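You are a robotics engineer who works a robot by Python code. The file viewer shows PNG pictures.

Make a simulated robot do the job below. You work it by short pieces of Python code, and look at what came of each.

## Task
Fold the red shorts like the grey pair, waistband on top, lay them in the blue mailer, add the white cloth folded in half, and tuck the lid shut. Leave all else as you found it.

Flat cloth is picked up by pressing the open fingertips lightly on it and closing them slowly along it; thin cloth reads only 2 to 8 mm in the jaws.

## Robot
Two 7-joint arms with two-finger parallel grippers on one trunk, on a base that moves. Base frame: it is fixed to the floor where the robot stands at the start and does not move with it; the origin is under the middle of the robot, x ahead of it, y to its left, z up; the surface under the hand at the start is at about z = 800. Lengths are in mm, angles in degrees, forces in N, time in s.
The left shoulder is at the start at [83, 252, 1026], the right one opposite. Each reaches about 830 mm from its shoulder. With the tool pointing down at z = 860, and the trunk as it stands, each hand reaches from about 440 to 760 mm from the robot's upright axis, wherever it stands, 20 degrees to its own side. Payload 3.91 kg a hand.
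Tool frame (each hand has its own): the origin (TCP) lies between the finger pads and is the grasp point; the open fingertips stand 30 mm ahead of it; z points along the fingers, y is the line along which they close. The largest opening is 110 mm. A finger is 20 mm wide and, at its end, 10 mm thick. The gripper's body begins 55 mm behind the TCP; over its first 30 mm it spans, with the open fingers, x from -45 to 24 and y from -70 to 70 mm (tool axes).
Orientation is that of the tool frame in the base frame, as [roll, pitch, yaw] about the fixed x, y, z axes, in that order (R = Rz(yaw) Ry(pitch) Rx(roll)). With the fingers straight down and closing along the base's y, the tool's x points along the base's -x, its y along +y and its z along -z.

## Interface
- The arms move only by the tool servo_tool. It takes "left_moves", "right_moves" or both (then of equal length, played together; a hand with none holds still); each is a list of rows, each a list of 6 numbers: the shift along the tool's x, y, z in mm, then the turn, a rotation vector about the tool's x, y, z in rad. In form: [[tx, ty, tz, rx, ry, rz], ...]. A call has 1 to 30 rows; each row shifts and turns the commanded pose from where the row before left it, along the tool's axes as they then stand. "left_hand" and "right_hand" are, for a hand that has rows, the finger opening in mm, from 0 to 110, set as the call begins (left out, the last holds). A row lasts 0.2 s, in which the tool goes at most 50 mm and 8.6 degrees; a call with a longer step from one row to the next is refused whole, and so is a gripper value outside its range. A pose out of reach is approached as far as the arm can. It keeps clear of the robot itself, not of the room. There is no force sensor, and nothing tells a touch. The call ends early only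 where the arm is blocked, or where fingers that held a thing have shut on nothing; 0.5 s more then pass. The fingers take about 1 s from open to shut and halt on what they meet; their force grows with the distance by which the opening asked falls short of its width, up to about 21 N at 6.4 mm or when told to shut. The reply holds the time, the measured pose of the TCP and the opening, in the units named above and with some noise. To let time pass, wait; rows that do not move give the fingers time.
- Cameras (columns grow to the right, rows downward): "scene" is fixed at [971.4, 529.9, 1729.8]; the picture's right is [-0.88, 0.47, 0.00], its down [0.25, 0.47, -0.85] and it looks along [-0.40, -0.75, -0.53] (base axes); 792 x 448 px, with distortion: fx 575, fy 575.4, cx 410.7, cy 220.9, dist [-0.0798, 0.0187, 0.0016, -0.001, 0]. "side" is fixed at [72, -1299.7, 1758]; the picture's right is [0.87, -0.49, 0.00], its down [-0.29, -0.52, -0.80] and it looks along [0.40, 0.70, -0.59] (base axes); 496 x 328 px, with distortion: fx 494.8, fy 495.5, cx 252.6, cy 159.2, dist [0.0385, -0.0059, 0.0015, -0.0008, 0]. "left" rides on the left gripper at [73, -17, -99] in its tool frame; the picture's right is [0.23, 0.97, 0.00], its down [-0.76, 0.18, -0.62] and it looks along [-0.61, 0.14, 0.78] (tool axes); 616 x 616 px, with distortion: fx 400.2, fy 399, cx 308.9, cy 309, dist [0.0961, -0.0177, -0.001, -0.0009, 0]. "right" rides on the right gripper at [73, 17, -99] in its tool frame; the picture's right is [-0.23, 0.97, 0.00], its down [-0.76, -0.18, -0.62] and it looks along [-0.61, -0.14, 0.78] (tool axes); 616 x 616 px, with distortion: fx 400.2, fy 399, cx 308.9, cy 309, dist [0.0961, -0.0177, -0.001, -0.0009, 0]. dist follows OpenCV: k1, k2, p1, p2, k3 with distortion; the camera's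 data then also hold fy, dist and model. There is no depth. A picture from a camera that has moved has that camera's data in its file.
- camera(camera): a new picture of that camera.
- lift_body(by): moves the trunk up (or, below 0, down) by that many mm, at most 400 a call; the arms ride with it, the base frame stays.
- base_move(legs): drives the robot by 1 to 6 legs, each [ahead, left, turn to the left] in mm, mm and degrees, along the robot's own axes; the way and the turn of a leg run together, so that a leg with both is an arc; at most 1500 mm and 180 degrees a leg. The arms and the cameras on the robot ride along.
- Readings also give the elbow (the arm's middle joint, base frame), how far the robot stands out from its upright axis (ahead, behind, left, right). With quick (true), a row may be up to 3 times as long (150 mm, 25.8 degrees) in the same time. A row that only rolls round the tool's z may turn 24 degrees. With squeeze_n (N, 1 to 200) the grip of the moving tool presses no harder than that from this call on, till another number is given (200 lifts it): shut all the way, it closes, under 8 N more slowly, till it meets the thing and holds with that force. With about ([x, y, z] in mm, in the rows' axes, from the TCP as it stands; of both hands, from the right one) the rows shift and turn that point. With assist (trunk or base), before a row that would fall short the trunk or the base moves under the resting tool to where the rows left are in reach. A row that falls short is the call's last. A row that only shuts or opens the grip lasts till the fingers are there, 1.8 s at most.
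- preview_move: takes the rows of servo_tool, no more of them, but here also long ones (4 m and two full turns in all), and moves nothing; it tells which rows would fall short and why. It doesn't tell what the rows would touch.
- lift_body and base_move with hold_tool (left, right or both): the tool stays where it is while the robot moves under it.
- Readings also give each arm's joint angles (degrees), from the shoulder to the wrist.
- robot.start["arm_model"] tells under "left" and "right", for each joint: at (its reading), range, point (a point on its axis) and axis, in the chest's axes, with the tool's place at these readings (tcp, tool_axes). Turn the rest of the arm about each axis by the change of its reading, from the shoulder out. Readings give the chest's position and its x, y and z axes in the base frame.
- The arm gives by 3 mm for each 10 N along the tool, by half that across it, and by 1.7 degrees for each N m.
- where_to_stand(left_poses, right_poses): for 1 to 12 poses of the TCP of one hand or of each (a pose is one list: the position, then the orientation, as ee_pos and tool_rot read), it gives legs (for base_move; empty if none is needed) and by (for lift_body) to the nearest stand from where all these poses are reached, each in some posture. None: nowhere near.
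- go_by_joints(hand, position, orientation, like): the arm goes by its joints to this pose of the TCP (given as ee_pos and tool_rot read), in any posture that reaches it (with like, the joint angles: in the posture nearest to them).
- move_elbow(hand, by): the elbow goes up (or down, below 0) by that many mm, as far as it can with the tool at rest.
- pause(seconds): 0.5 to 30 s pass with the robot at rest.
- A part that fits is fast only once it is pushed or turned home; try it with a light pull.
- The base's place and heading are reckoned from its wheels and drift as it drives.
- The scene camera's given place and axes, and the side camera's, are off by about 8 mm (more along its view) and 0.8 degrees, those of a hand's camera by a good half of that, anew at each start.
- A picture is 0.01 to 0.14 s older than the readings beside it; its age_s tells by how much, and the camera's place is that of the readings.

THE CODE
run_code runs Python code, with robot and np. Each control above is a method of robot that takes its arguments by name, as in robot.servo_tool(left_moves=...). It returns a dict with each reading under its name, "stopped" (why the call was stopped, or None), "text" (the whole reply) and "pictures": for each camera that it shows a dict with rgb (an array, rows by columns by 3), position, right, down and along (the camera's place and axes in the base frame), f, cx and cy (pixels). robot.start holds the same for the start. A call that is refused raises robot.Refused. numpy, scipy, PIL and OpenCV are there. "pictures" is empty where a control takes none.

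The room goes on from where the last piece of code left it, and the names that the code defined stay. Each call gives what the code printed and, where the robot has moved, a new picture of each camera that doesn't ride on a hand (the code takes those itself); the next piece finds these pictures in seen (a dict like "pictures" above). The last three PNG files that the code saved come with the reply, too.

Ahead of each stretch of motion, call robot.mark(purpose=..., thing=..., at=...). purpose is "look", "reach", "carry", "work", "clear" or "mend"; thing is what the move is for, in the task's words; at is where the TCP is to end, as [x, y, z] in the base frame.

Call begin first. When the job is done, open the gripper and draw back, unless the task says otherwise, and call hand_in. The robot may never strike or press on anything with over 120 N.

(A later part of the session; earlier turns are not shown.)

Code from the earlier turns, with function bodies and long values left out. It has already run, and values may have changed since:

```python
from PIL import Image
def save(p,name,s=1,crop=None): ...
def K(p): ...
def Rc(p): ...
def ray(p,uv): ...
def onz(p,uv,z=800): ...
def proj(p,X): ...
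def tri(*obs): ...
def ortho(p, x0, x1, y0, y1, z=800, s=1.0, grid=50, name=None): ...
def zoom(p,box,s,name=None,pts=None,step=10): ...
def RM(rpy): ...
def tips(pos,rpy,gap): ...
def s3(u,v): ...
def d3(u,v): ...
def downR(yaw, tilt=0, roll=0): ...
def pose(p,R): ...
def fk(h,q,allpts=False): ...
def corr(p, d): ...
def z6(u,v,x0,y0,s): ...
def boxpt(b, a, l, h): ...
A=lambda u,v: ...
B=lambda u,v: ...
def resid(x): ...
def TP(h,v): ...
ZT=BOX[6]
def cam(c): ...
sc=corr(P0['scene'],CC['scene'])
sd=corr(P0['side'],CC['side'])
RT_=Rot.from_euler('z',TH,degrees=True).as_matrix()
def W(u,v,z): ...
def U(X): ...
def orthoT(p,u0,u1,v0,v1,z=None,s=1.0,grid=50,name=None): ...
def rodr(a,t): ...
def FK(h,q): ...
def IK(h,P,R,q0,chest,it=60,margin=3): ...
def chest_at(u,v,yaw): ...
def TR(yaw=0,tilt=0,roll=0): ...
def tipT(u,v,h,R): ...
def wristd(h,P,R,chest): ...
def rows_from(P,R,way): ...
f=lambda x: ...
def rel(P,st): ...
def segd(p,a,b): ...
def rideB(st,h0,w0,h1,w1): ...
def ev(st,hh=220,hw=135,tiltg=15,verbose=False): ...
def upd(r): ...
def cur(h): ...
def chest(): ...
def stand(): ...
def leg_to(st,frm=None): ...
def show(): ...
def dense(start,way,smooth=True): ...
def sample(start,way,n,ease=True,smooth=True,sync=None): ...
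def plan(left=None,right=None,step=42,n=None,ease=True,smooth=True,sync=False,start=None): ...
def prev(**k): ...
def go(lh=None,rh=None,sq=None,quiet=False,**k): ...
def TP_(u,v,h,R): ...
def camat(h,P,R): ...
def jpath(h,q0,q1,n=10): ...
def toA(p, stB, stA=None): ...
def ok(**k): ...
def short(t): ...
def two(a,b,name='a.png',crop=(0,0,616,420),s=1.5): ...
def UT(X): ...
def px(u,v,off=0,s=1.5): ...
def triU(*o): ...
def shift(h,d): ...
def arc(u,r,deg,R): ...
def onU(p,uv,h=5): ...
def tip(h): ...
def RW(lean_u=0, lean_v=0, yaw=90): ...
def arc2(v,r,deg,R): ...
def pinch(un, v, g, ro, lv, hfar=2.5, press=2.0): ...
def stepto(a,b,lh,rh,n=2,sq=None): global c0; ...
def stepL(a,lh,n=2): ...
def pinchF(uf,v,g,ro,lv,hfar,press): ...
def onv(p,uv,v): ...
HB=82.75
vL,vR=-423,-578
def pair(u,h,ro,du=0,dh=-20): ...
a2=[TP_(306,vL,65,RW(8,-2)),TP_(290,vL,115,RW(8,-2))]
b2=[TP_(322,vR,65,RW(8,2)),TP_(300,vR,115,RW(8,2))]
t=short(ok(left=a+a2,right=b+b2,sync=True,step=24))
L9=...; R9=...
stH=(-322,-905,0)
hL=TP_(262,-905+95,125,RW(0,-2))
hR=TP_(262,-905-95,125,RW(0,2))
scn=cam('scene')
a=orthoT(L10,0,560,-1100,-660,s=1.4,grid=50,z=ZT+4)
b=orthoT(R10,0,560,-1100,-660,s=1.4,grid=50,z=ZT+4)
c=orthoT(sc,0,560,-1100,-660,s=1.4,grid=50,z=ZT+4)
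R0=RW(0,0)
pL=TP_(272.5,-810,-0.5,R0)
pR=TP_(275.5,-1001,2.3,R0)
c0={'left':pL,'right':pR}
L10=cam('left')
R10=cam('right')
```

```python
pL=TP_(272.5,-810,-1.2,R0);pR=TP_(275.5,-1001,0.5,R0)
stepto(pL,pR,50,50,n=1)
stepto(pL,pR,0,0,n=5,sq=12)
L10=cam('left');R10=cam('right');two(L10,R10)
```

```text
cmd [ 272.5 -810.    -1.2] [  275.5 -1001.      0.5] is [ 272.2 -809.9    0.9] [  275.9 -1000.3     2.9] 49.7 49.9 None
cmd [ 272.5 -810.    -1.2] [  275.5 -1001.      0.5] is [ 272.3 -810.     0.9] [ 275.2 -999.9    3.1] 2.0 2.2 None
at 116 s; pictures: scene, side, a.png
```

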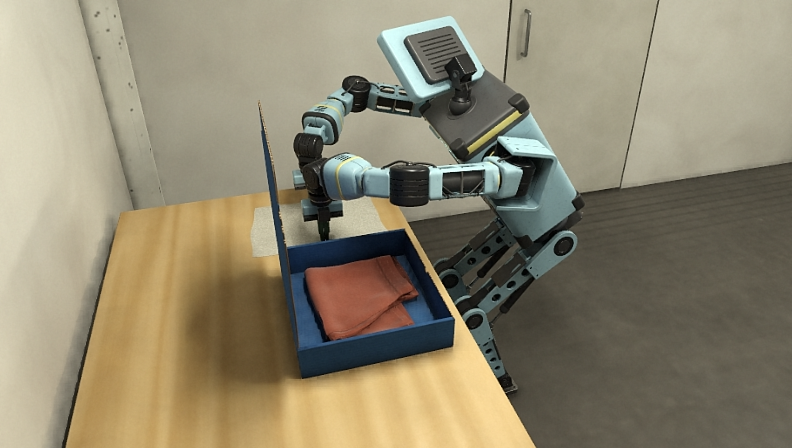

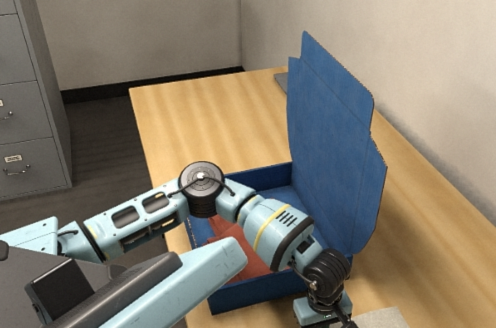

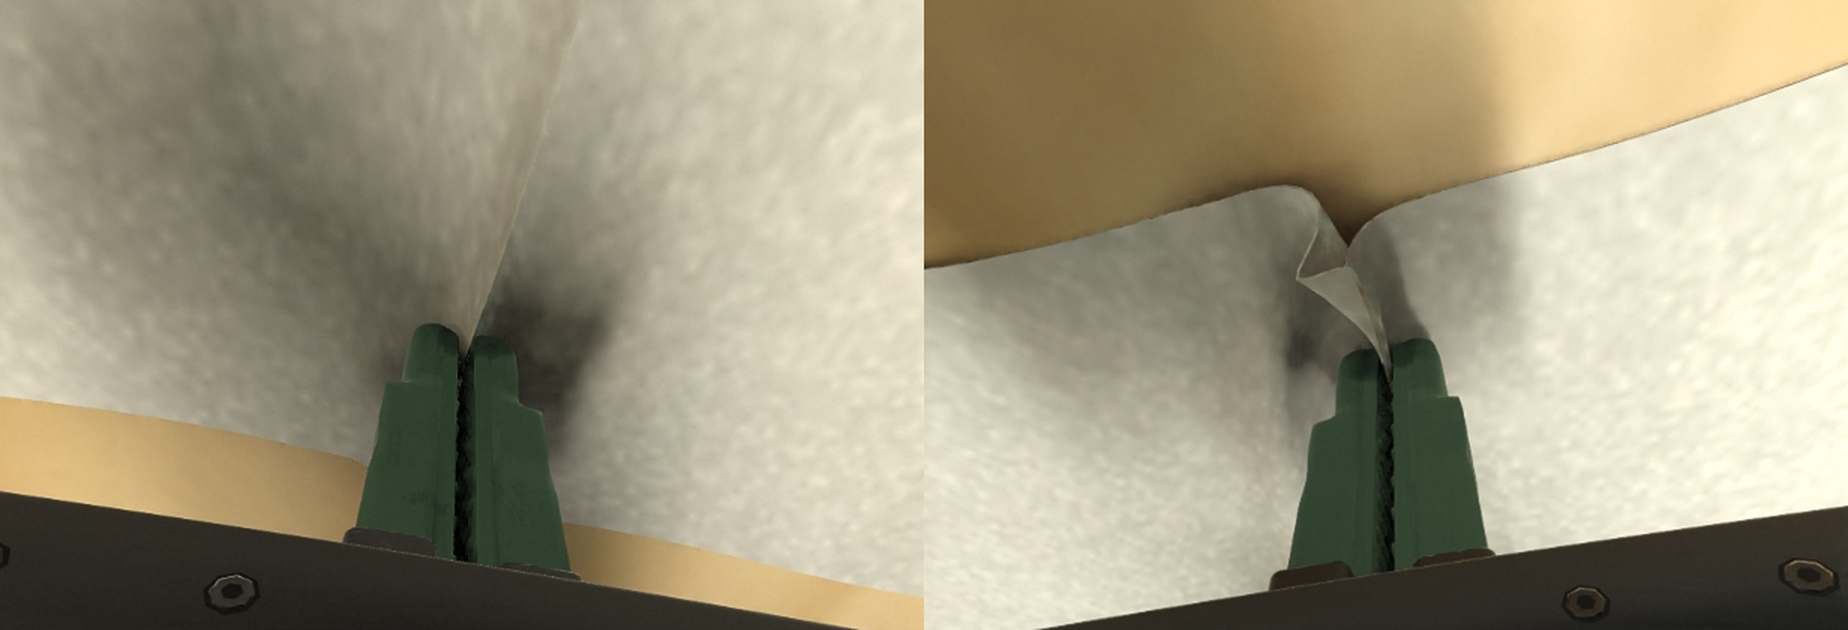

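```python
wl=[TP_(272,-810,190,R0),TP_(215,-810,305,RW(-5,0))];wr=[TP_(274,-1001,192,R0),TP_(215,-1001,307,RW(-5,0))]
t=short(ok(left=wl,right=wr,sync=True,step=32));print(t)
if t=='OK':
    robot.mark(purpose='work',thing='white cloth, fold in half by lifting',at=[float(x) for x in wl[-1][0]])
    go(left=wl,right=wr,sync=True,step=32,start=c0,lh=0,rh=0,sq=200)
    L10=cam('left');R10=cam('right');two(L10,R10)
    sdn=cam('side');scn=cam('scene');save(sdn,'b.png',4,(230,120,460,328));save(scn,'c.png',5,(250,60,450,280))
```

```text
OK
left tip(u,v,h) [ 214.1 -809.7  304.9] z [-0.09  0.   -1.  ] y [-1.   -0.    0.09] gap 2.0 q [160.9, 14.8, -97.5, 64.2, -54.7, 110.1, -36.6] elbow [  35. -598. 1215.]
right tip(u,v,h) [  214.8 -1000.4   306.9] z [-0.09 -0.   -1.  ] y [-1.    0.    0.09] gap 2.0 q [161.4, 13.7, -98.5, 62.8, 126.3, -110.0, -37.6] elbow [   32. -1210.  1218.]
stand [-316.  -909.4   -0.1] chest z 1034.3 stopped None t 119.0
at 120 s; pictures: scene, side, a.png, b.png, c.png
```

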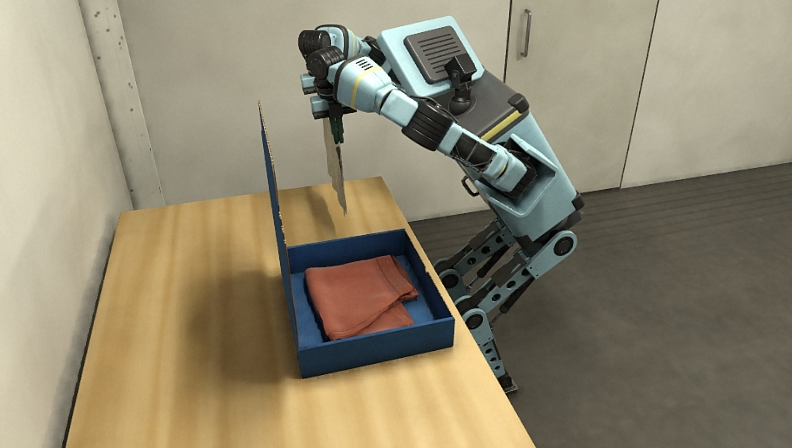

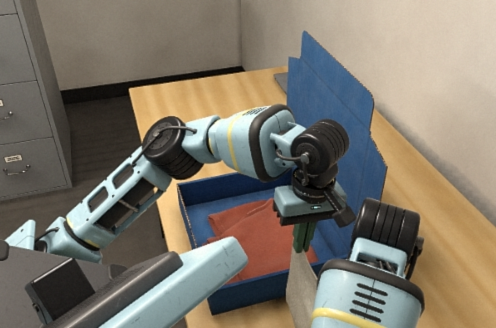

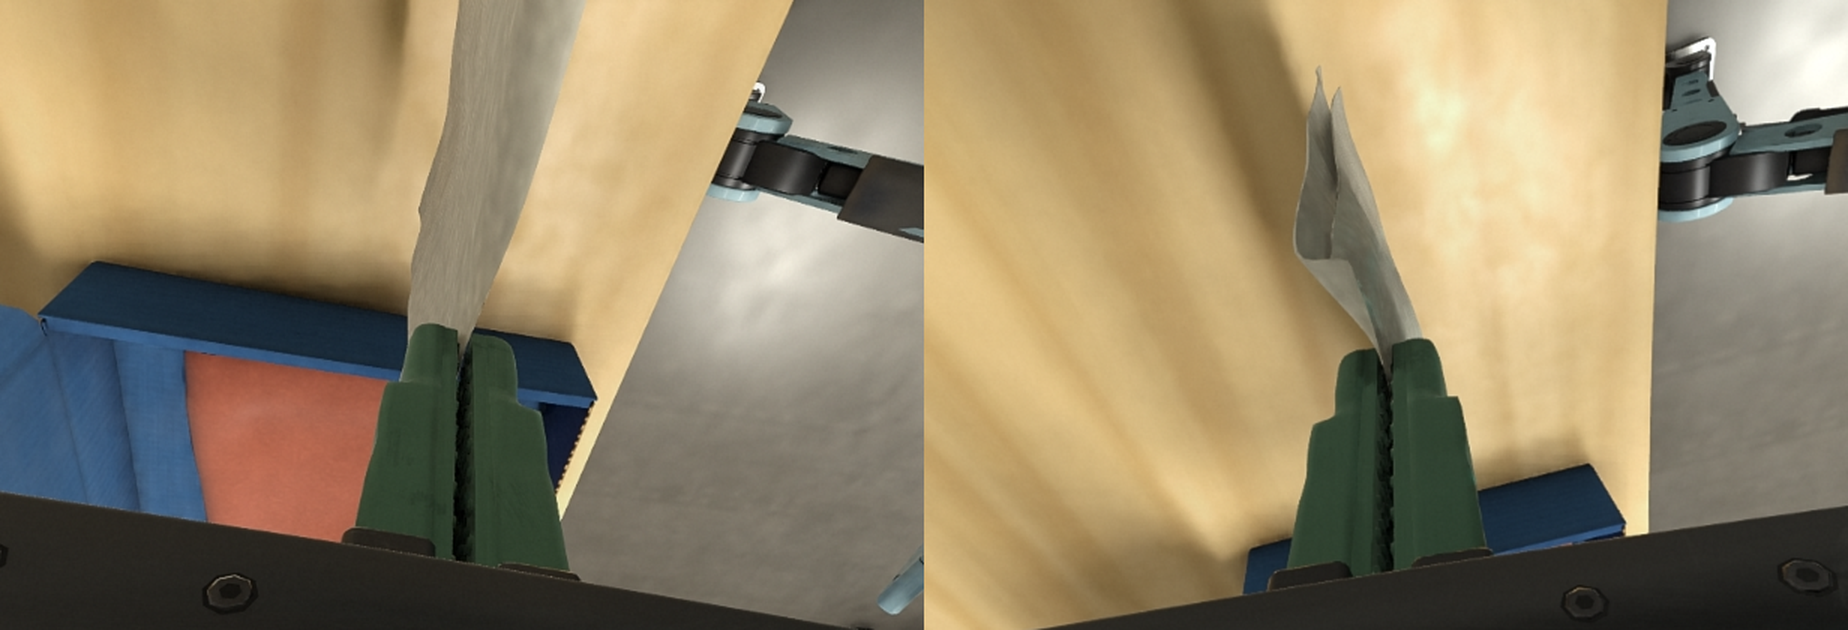

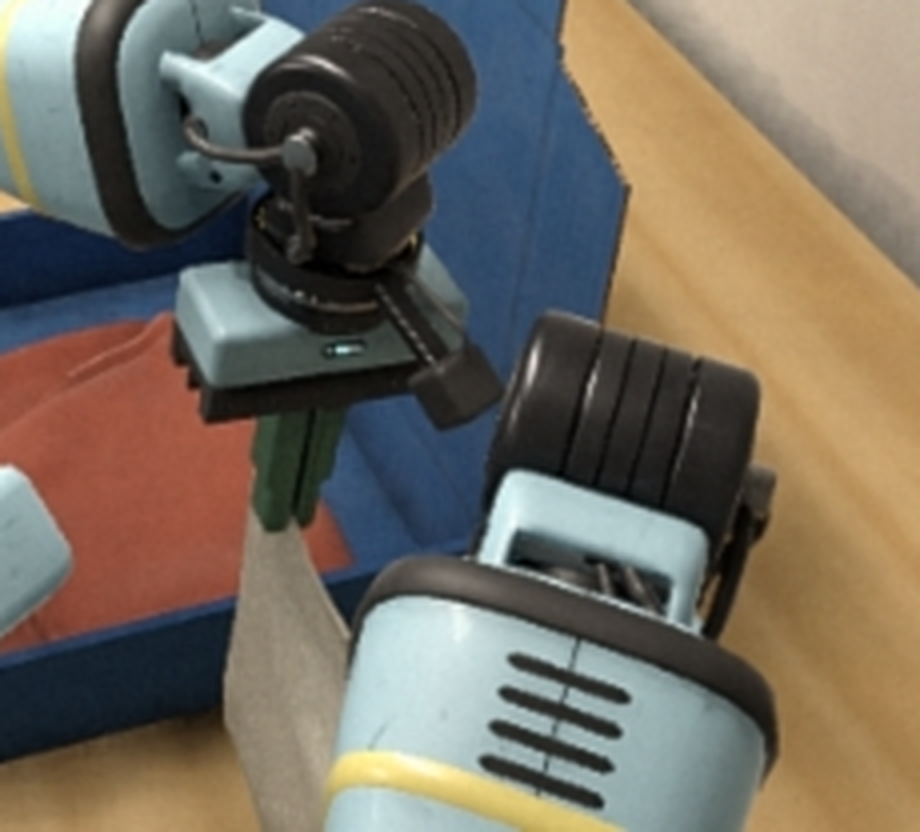

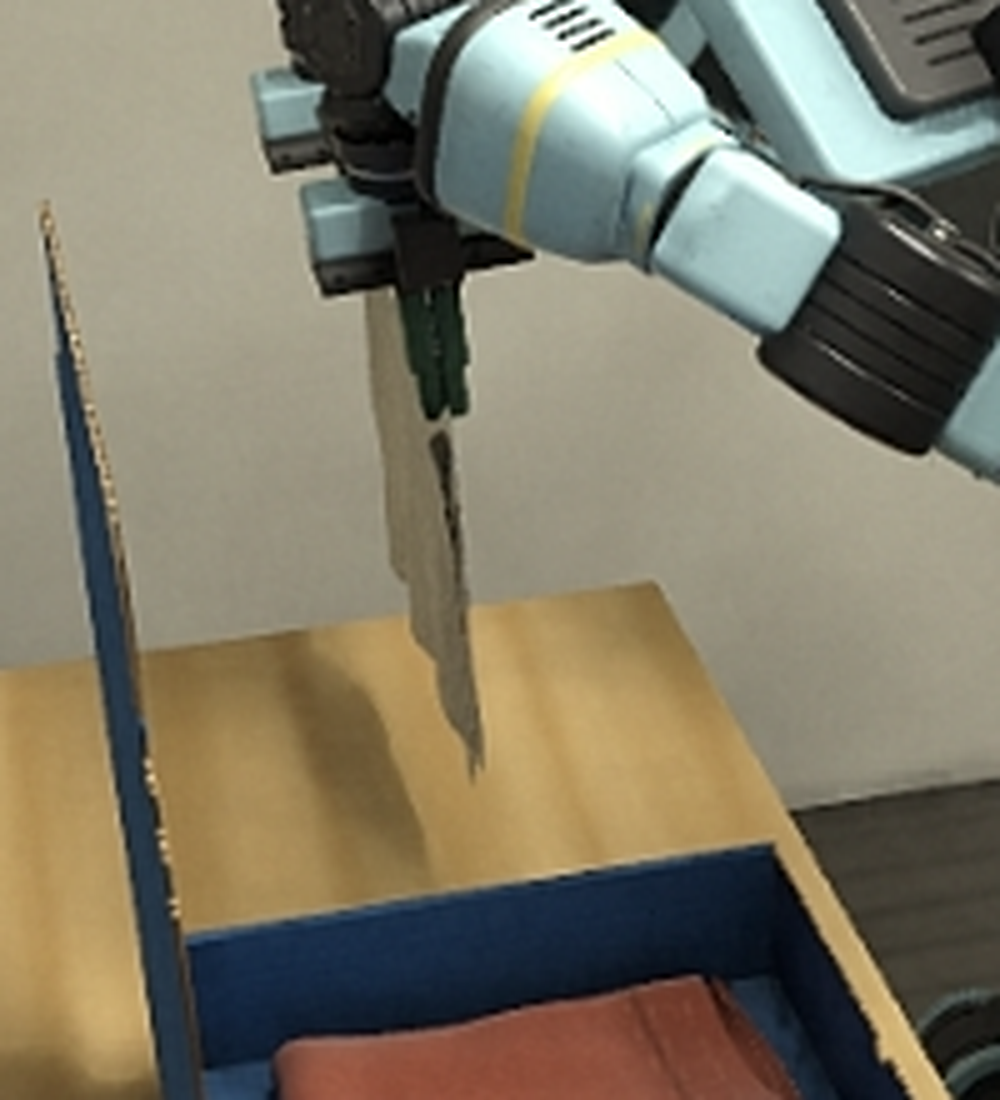

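```python
hb=onv(scn,(344.3,216.2),-790);print(hb)
if hb[2]>92:
    robot.mark(purpose='carry',thing='white cloth',at=[float(x) for x in W(305,-490,ZT+65)])
    r=upd(robot.base_move(legs=[leg_to((-322,-482,0))]));show()
    L10=cam('left');R10=cam('right');two(L10,R10)
    sdn=cam('side');scn=cam('scene');save(scn,'c.png',4,(260,130,500,390))
```

```text
[ 201. -790.   94.]
left tip(u,v,h) [ 211.7 -382.4  304.5] z [-0.09  0.   -1.  ] y [-1.   -0.    0.09] gap 2.0 q [160.9, 14.8, -97.5, 64.2, -54.7, 110.0, -36.7] elbow [  33. -172. 1215.]
right tip(u,v,h) [ 211.5 -572.5  307.1] z [-0.09 -0.   -1.  ] y [-1.    0.    0.09] gap 2.0 q [161.4, 13.7, -98.5, 62.9, 126.2, -109.9, -37.5] elbow [  29. -782. 1218.]
stand [-320.1 -476.6    0. ] chest z 1034.2 stopped None t 123.8
at 124 s; pictures: scene, side, a.png, c.png
```

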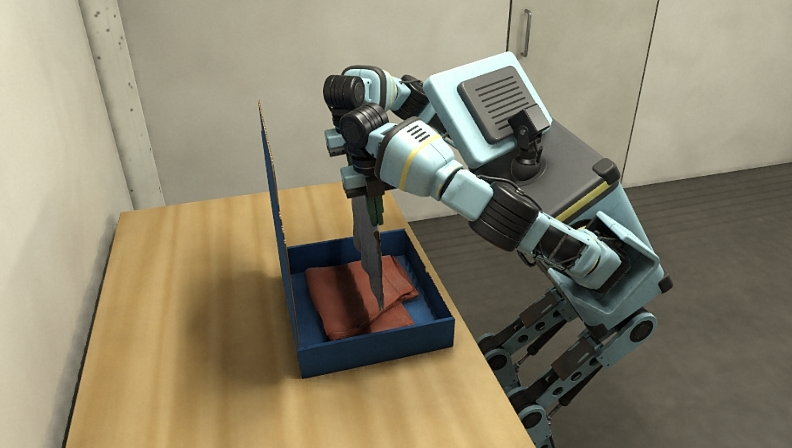

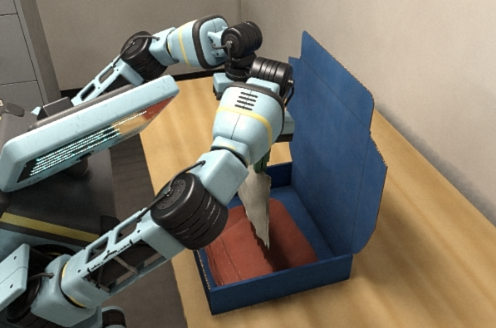

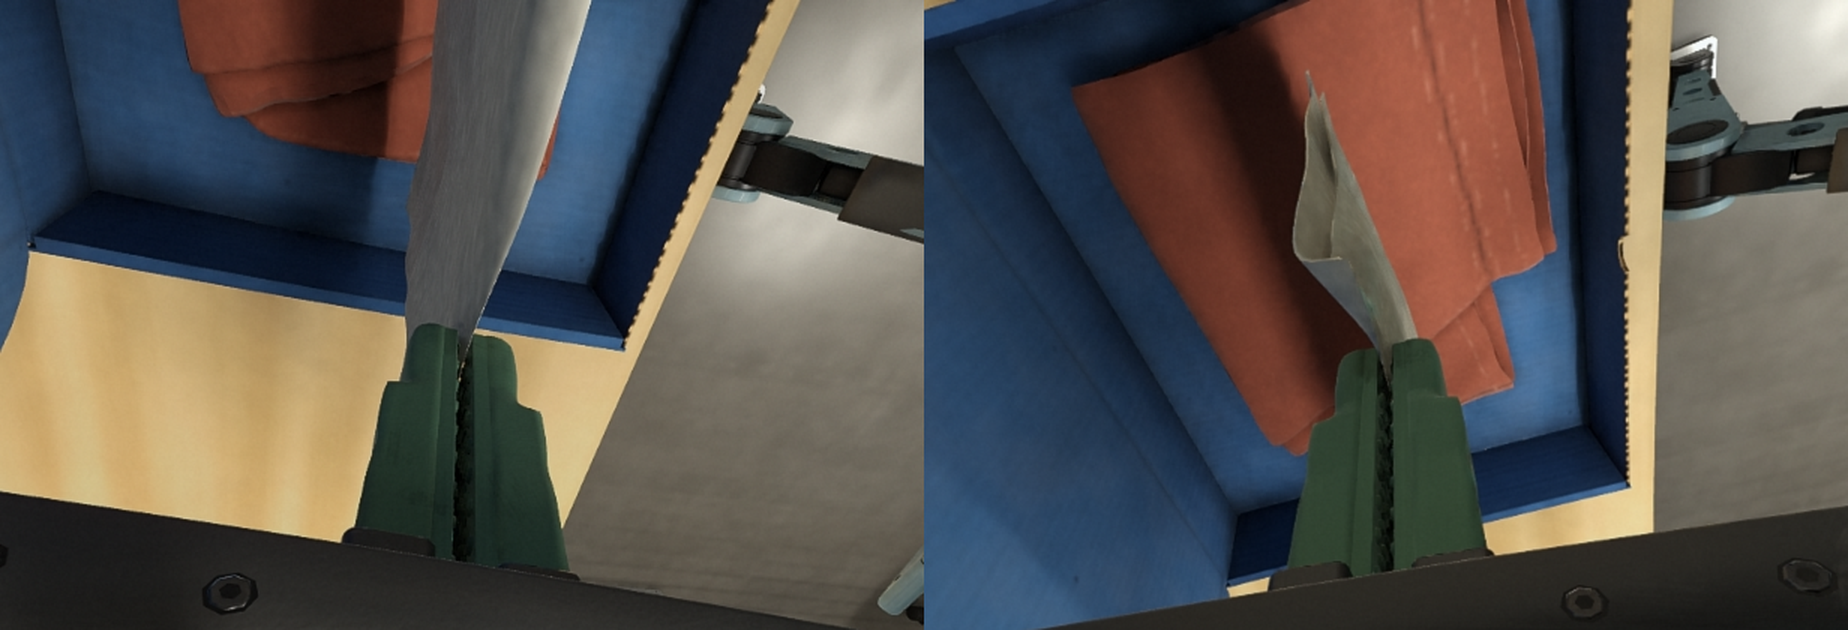

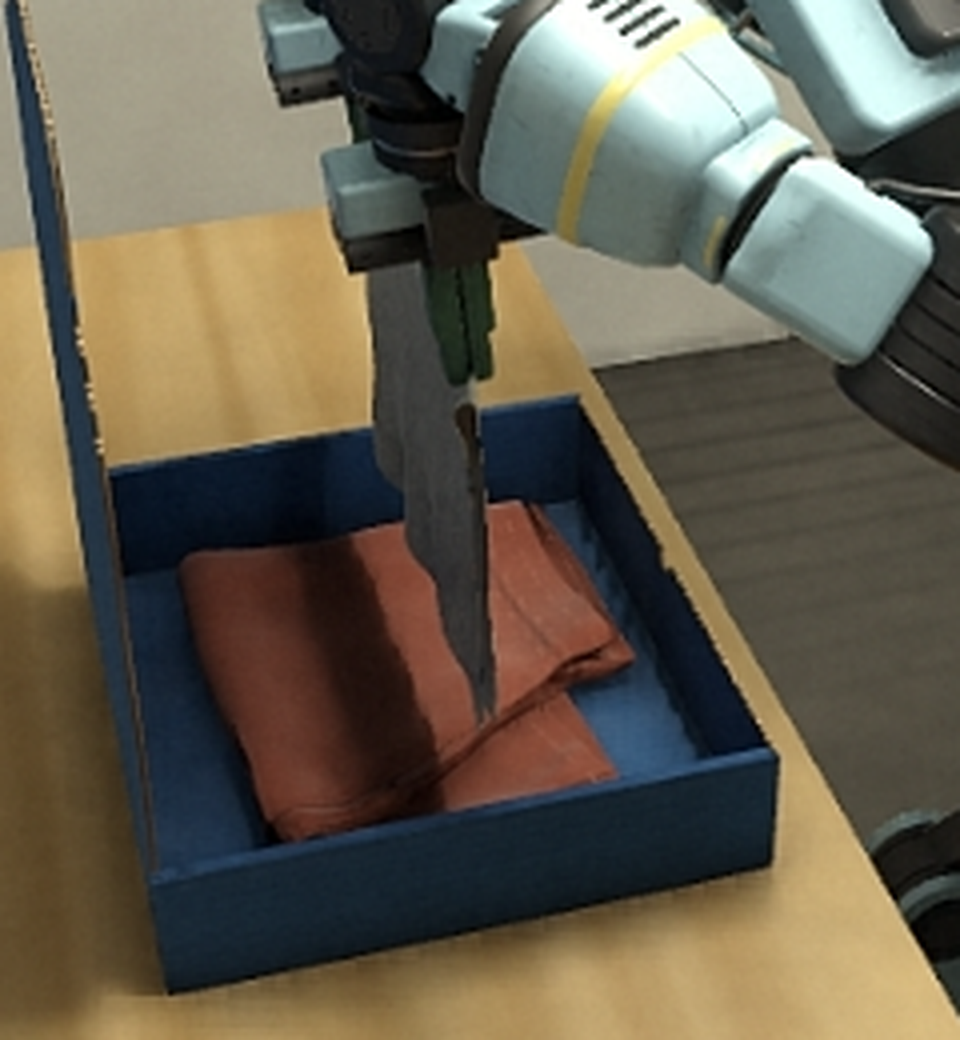

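```python
print('L cam: back-left top',onU(L10,px(29,250),HB-2),'front-left top',onU(L10,px(625,350),HB-2),'floor corners',onU(L10,px(92,190),4),onU(L10,px(590,285),4))
print('R cam: front-left top',onU(R10,px(1630,488,924),HB+2),'back-left top',onU(R10,px(1228,586,924),HB+2),'floor',onU(R10,px(1586,424,924),6),onU(R10,px(1236,515,924),6),onU(R10,px(955,44,924),6),'notch',onU(R10,px(1624,238,924),HB+2),onU(R10,px(1625,274,924),HB+2),'front',onU(R10,px(1629,0,924),HB+2))
a=orthoT(R10,30,420,-700,-270,s=2.4,grid=20,z=ZT+18,name='b.png')
```

```text
L cam: back-left top [ 407.4 -282.7   80.7] front-left top [  58.2 -290.1   80.7] floor corners [ 402.3 -293.2    4. ] [  68.1 -300.6    4. ]
R cam: front-left top [  57.  -296.9   84.7] back-left top [ 398.  -289.3   84.7] floor [  64.2 -308.8    6. ] [ 396.7 -299.4    6. ] [ 405.1 -665.3    6. ] notch [  65.1 -500.    84.7] [  63.9 -477.7   84.7] front [  66.7 -610.1   84.7]
at 124 s; pictures: b.png
```

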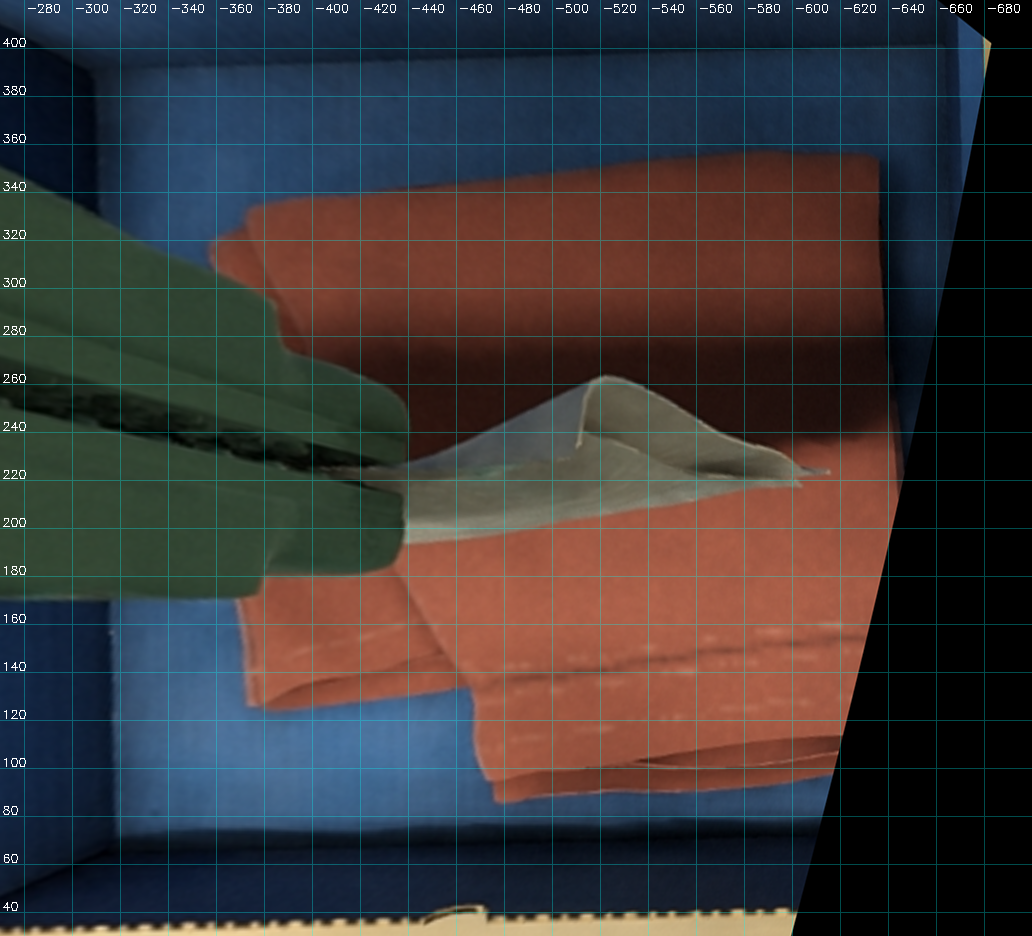

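```python
vL,vR=-400,-590
def pair(u,h,ro): return TP_(u-2,vL,h-2,RW(ro,0)),TP_(u+2,vR,h,RW(ro,0))
seq=[pair(135,278,-14),pair(98,243,-20),pair(112,216,-22),pair(175,165,-20),pair(255,100,-12),pair(316,40,0)]
wl=[a for a,b in seq];wr=[b for a,b in seq]
t=short(ok(left=wl,right=wr,sync=True,step=24));print(t)
if t=='OK':
    robot.mark(purpose='carry',thing='white cloth, onto the shorts',at=[float(x) for x in wl[-1][0]])
    go(left=wl,right=wr,sync=True,step=24)
    L10=cam('left');R10=cam('right');two(L10,R10)
    sdn=cam('side');scn=cam('scene');save(sdn,'b.png',4,(150,120,380,328));save(scn,'c.png',4,(260,170,500,390))
```

```text
OK
left tip(u,v,h) [ 314.5 -400.6   37.9] z [-0.  0. -1.] y [-1. -0.  0.] gap 2.0 q [136.9, 11.3, -108.0, 62.6, -71.9, 82.4, -41.6] elbow [  91. -191. 1086.]
right tip(u,v,h) [ 317.9 -590.8   40.3] z [-0. -0. -1.] y [-1.   -0.01  0.  ] gap 2.0 q [137.3, 14.8, -108.3, 64.1, 108.0, -82.4, -44.5] elbow [  85. -790. 1087.]
stand [-320.2 -476.8    0. ] chest z 1034.5 stopped None t 127.9
at 128 s; pictures: scene, side, a.png, b.png, c.png
```

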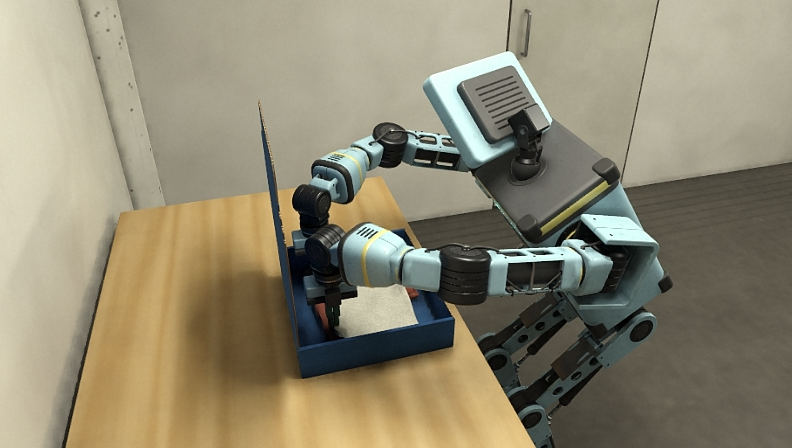

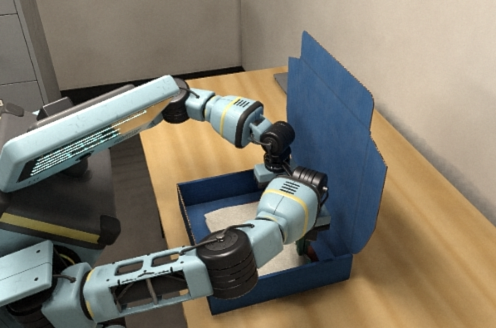

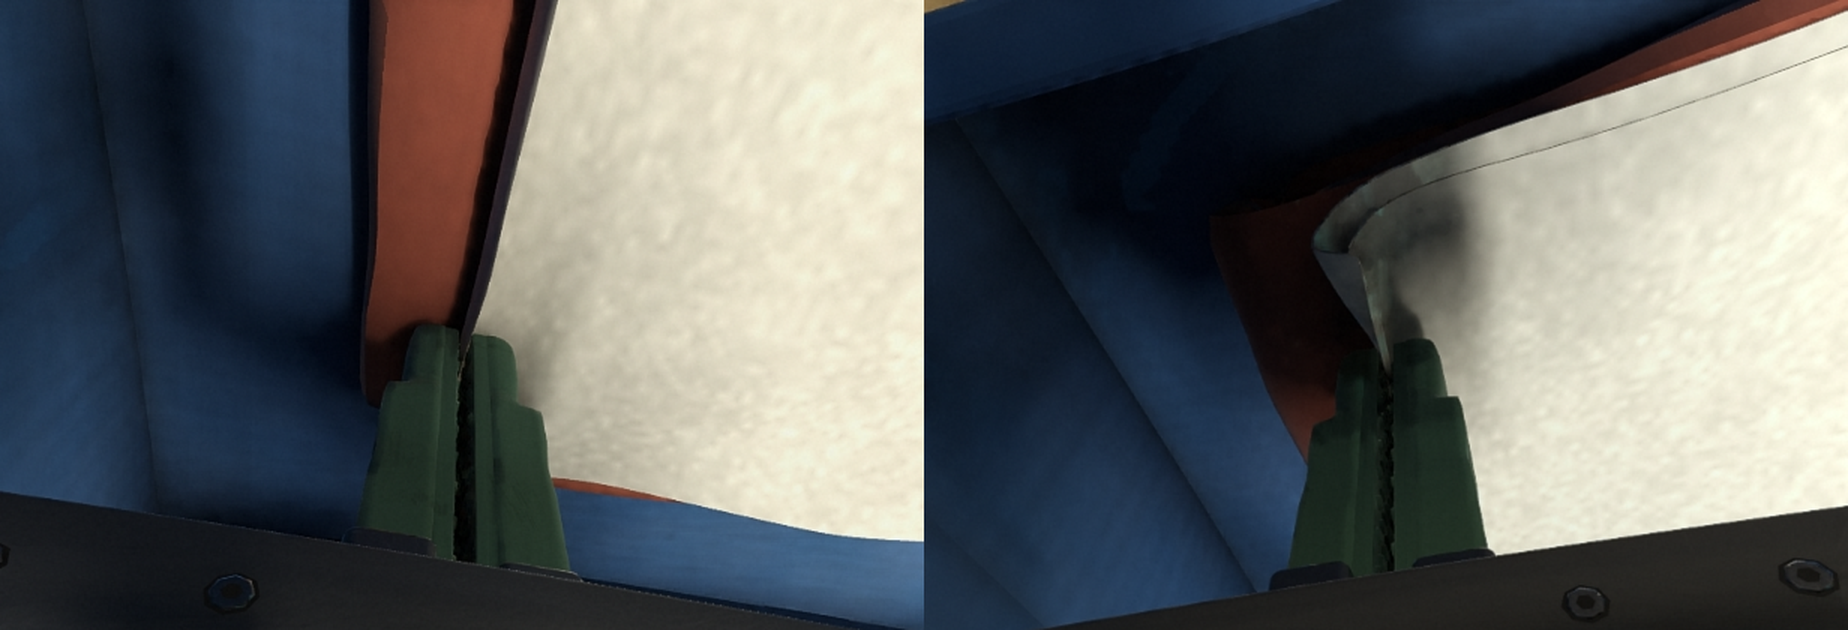

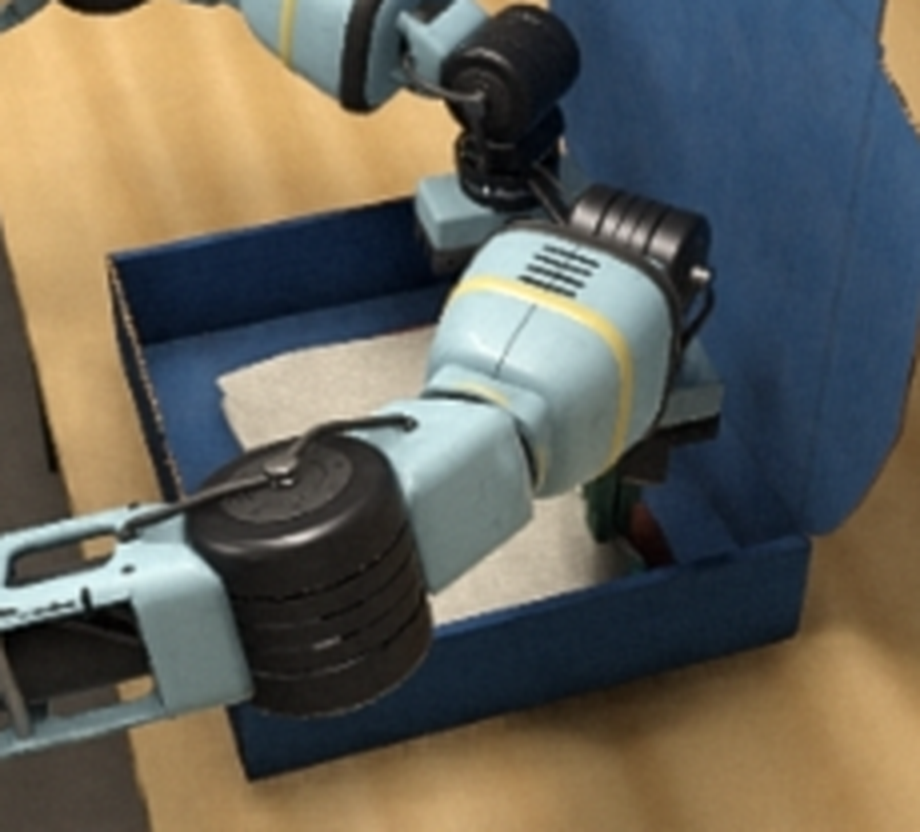

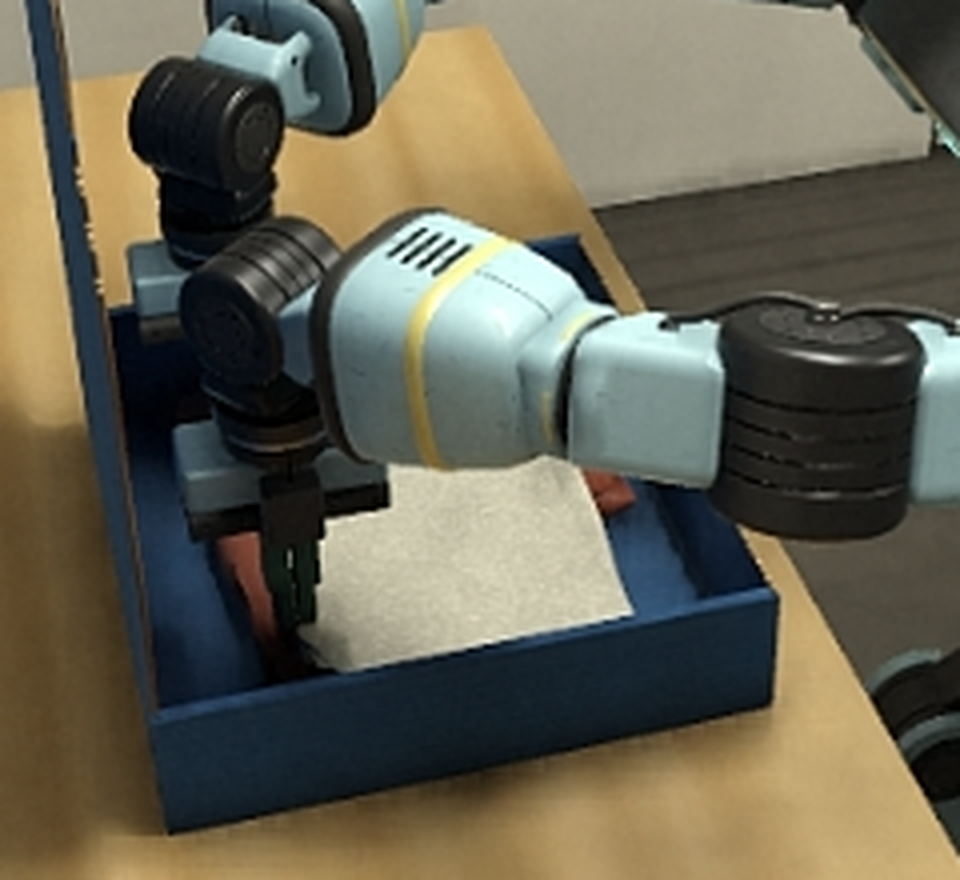

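```python
robot.mark(purpose='clear',thing='white cloth',at=[float(x) for x in W(290,-490,ZT+170)])
a=[TP_(326,vL,38,RW(8,0))];b=[TP_(330,vR,40,RW(8,0))]
a2=[TP_(346,vL,48,RW(18,0)),TP_(335,vL+5,90,RW(18,0)),TP_(285,vL+25,160,RW(10,-4))];b2=[TP_(350,vR,50,RW(18,0)),TP_(339,vR-5,92,RW(18,0)),TP_(287,vR-25,160,RW(10,4))]
t=short(ok(left=a+a2,right=b+b2,sync=True,step=24));print(t)
if t=='OK':
    go(left=a,right=b,n=2,lh=40,rh=40,quiet=True);go(left=a2,right=b2,sync=True,step=28)
    L11=cam('left');R11=cam('right');two(L11,R11)
    scn=cam('scene');save(scn,'c.png',4,(260,170,500,390))
def planeview(p,O,ex,ey,x0,x1,y0,y1,s=2,grid=20,name=None):
    # view of plane O+x*ex+y*ey (table frame, z as h); image up=+x, left=+y
    ex=np.array(ex,float);ey=np.array(ey,float);M=np.array([ex,ey,np.cross(ex,ey)]);q=dict(p)
    q['position']=M@(U(p['position'])-[0,0,ZT]-np.array(O,float))
    for k in('right','down','along'): q[k]=M@RT_.T@np.array(p[k])
    return ortho(q,x0,x1,y0,y1,0,s,grid,name)
planeview(sd,[394,0,0],[0,0,1],[0,1,0],40,540,-800,-200,s=2,name='b.png');
```

```text
OK
left tip(u,v,h) [ 285.1 -375.2  159.9] z [ 0.17 -0.07 -0.98] y [-0.98 -0.   -0.18] gap 39.8 q [151.3, 23.4, -105.0, 82.2, -71.6, 81.2, -33.9] elbow [  51. -123. 1159.]
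right tip(u,v,h) [ 287.  -614.6  160.7] z [ 0.17  0.07 -0.98] y [-0.99  0.   -0.17] gap 40.0 q [151.4, 26.9, -105.4, 82.9, 108.5, -81.6, -37.1] elbow [  41. -857. 1157.]
stand [-320.2 -476.8    0. ] chest z 1034.7 stopped None t 131.0
at 131 s; pictures: scene, side, a.png, c.png, b.png
```

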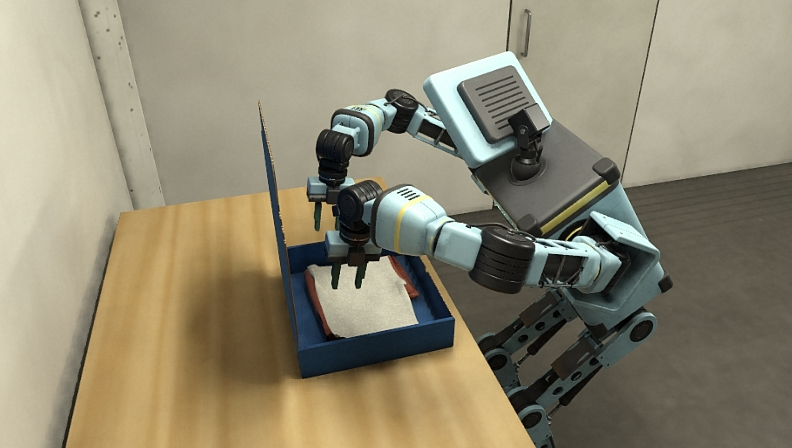

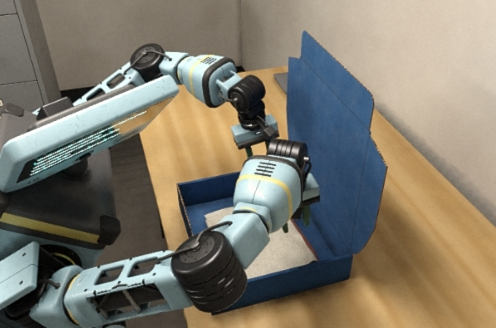

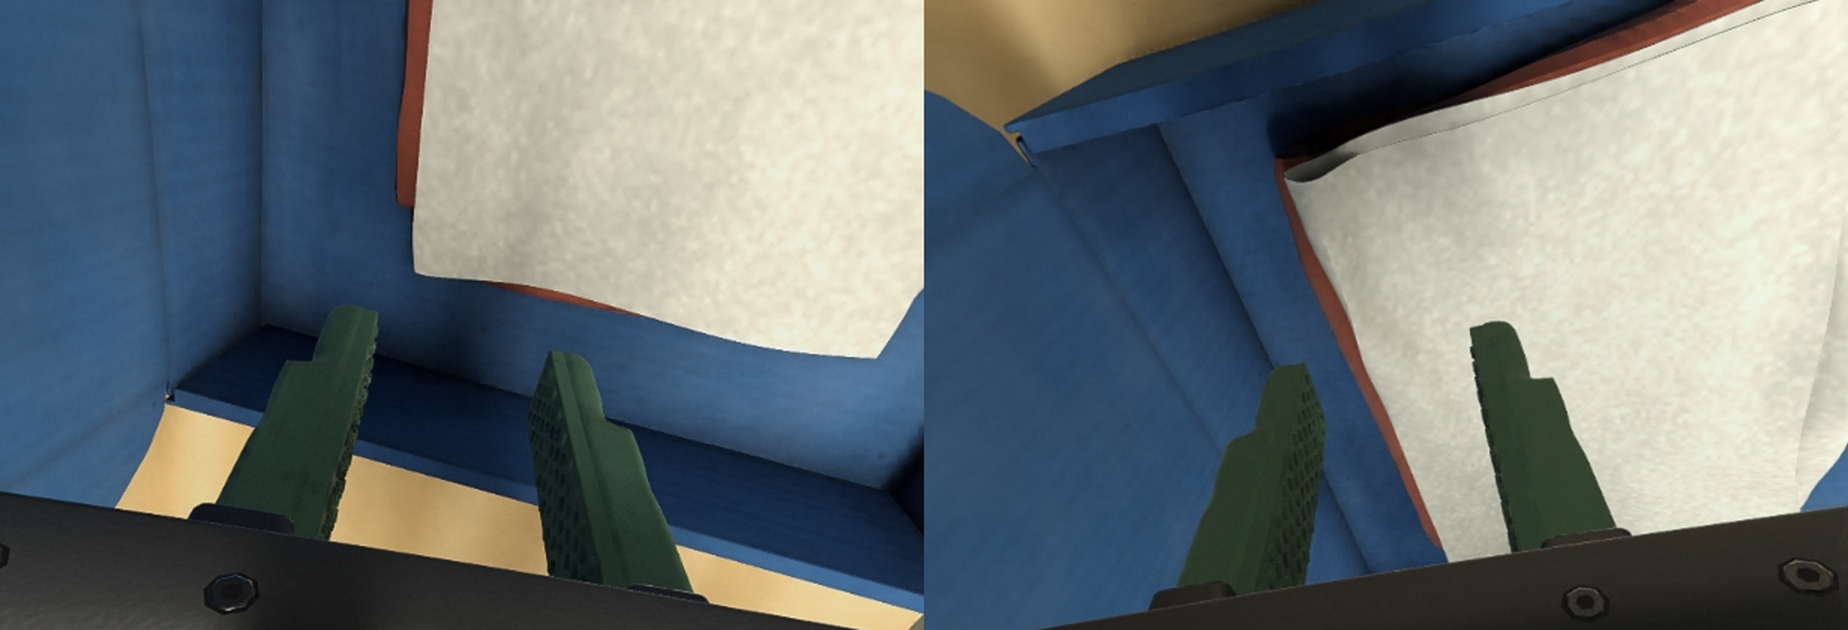

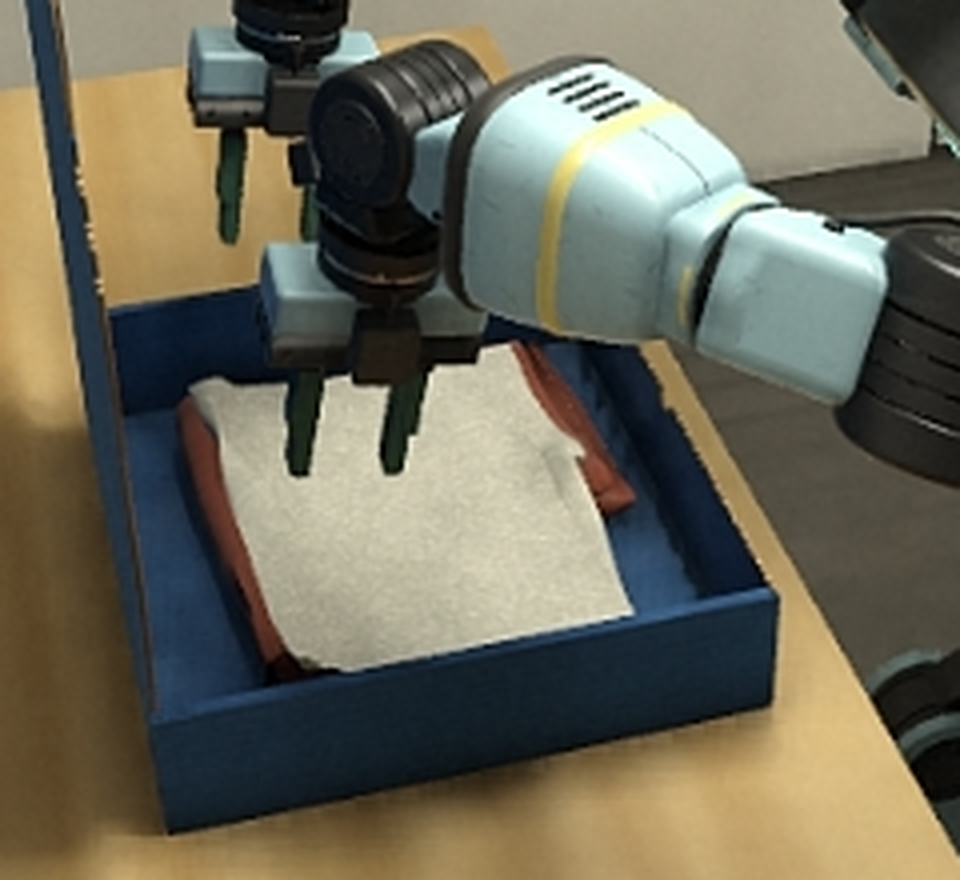

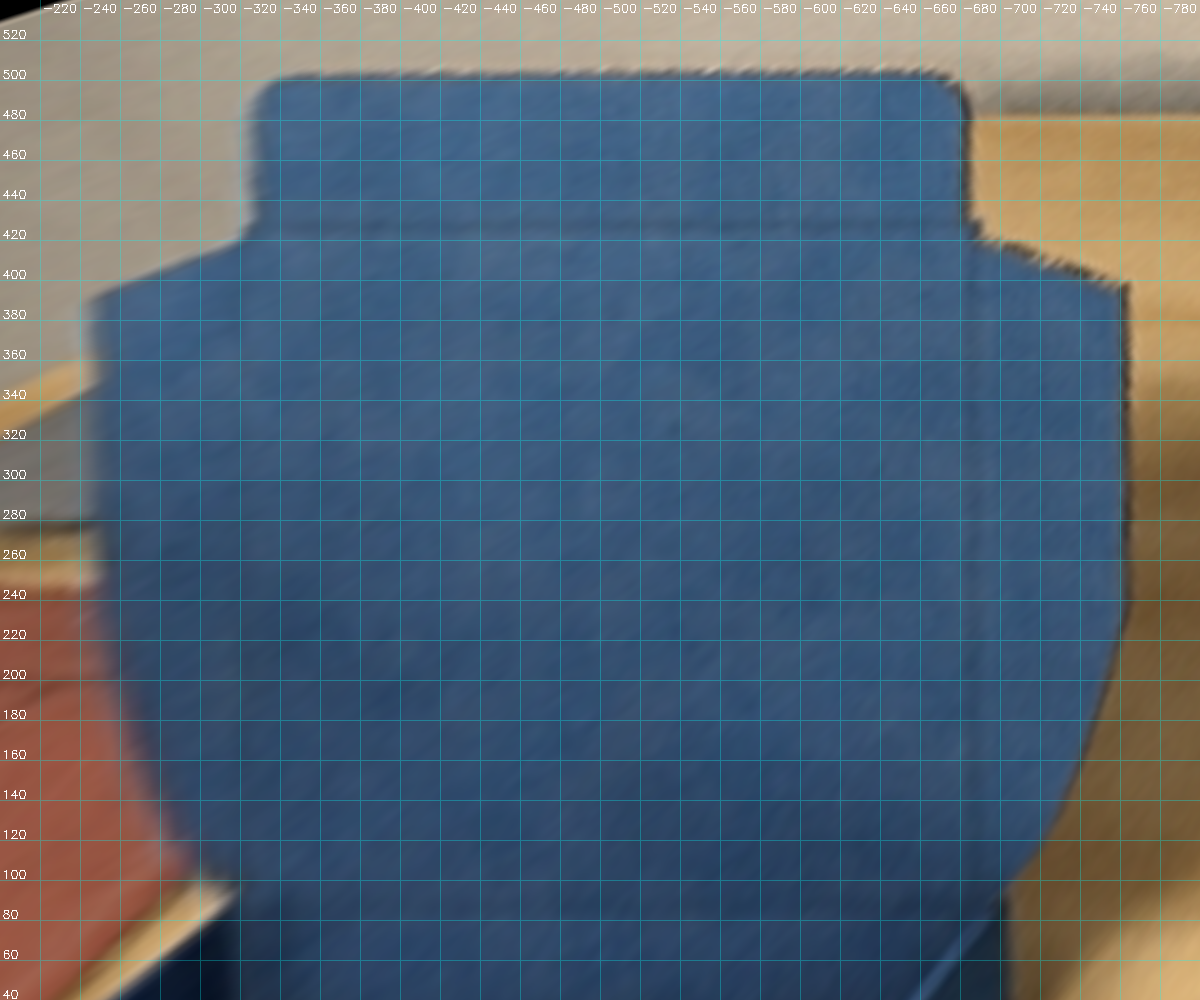

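```python
a=zoom(L11,(70,220,170,320),7);b=zoom(R11,(20,40,120,140),7);c=zoom(L10,(0,110,100,210),7);d=zoom(R10,(160,330,260,430),7)
Image.fromarray(np.vstack([np.hstack([a,b]),np.hstack([c,d])])).save('a.png')
print('BL top outer',triU((L11,px(168,404)),(L10,px(29,250))),triU((L11,px(168,404)),(L10,px(29,250)),(R10,px(1228,586,924))))
print('BL floor',triU((L11,px(263,325)),(L10,px(92,190))),'BR floor',triU((R11,px(1157,125,924)),(R10,px(955,44,924))))
print('hinge L',[onU(L11,px(*uv),HB-1) for uv in[(141,0),(152,200),(167,380)]],'hinge R',[onU(R11,px(*uv,924),HB+2) for uv in[(1035,168),(1120,296),(1220,445)]])
print('BR top outer',onU(R11,px(1004,126,924),HB+2),'inner',onU(R11,px(1032,152,924),HB+2),'BL top outer',onU(L11,px(168,404),HB-1),'inner',onU(L11,px(175,388),HB-1))
```

```text
BL top outer (array([  -6.1, -759.6,  733.3]), array([6.6, 6.6])) (array([ 533.8, -237.6, -162.5]), array([106.8,  60.3,  48. ]))
BL floor (array([  25.3, -714. ,  821.4]), array([20.8, 20.8])) BR floor (array([ 339.4, -670.7,  114. ]), array([4.3, 4.3]))
hinge L [array([ 403.9, -421.8,   81.7]), array([ 405.9, -366.8,   81.7]), array([ 405.2, -296. ,   81.7])] hinge R [array([ 410.1, -660.2,   84.7]), array([ 407.6, -613.5,   84.7]), array([ 401.9, -534. ,   84.7])]
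BR top outer [ 411.8 -672.8   84.7] inner [ 407.7 -664.7   84.7] BL top outer [ 405.3 -284.2   81.7] inner [ 401.9 -293.2   81.7]
at 131 s; pictures: a.png
```

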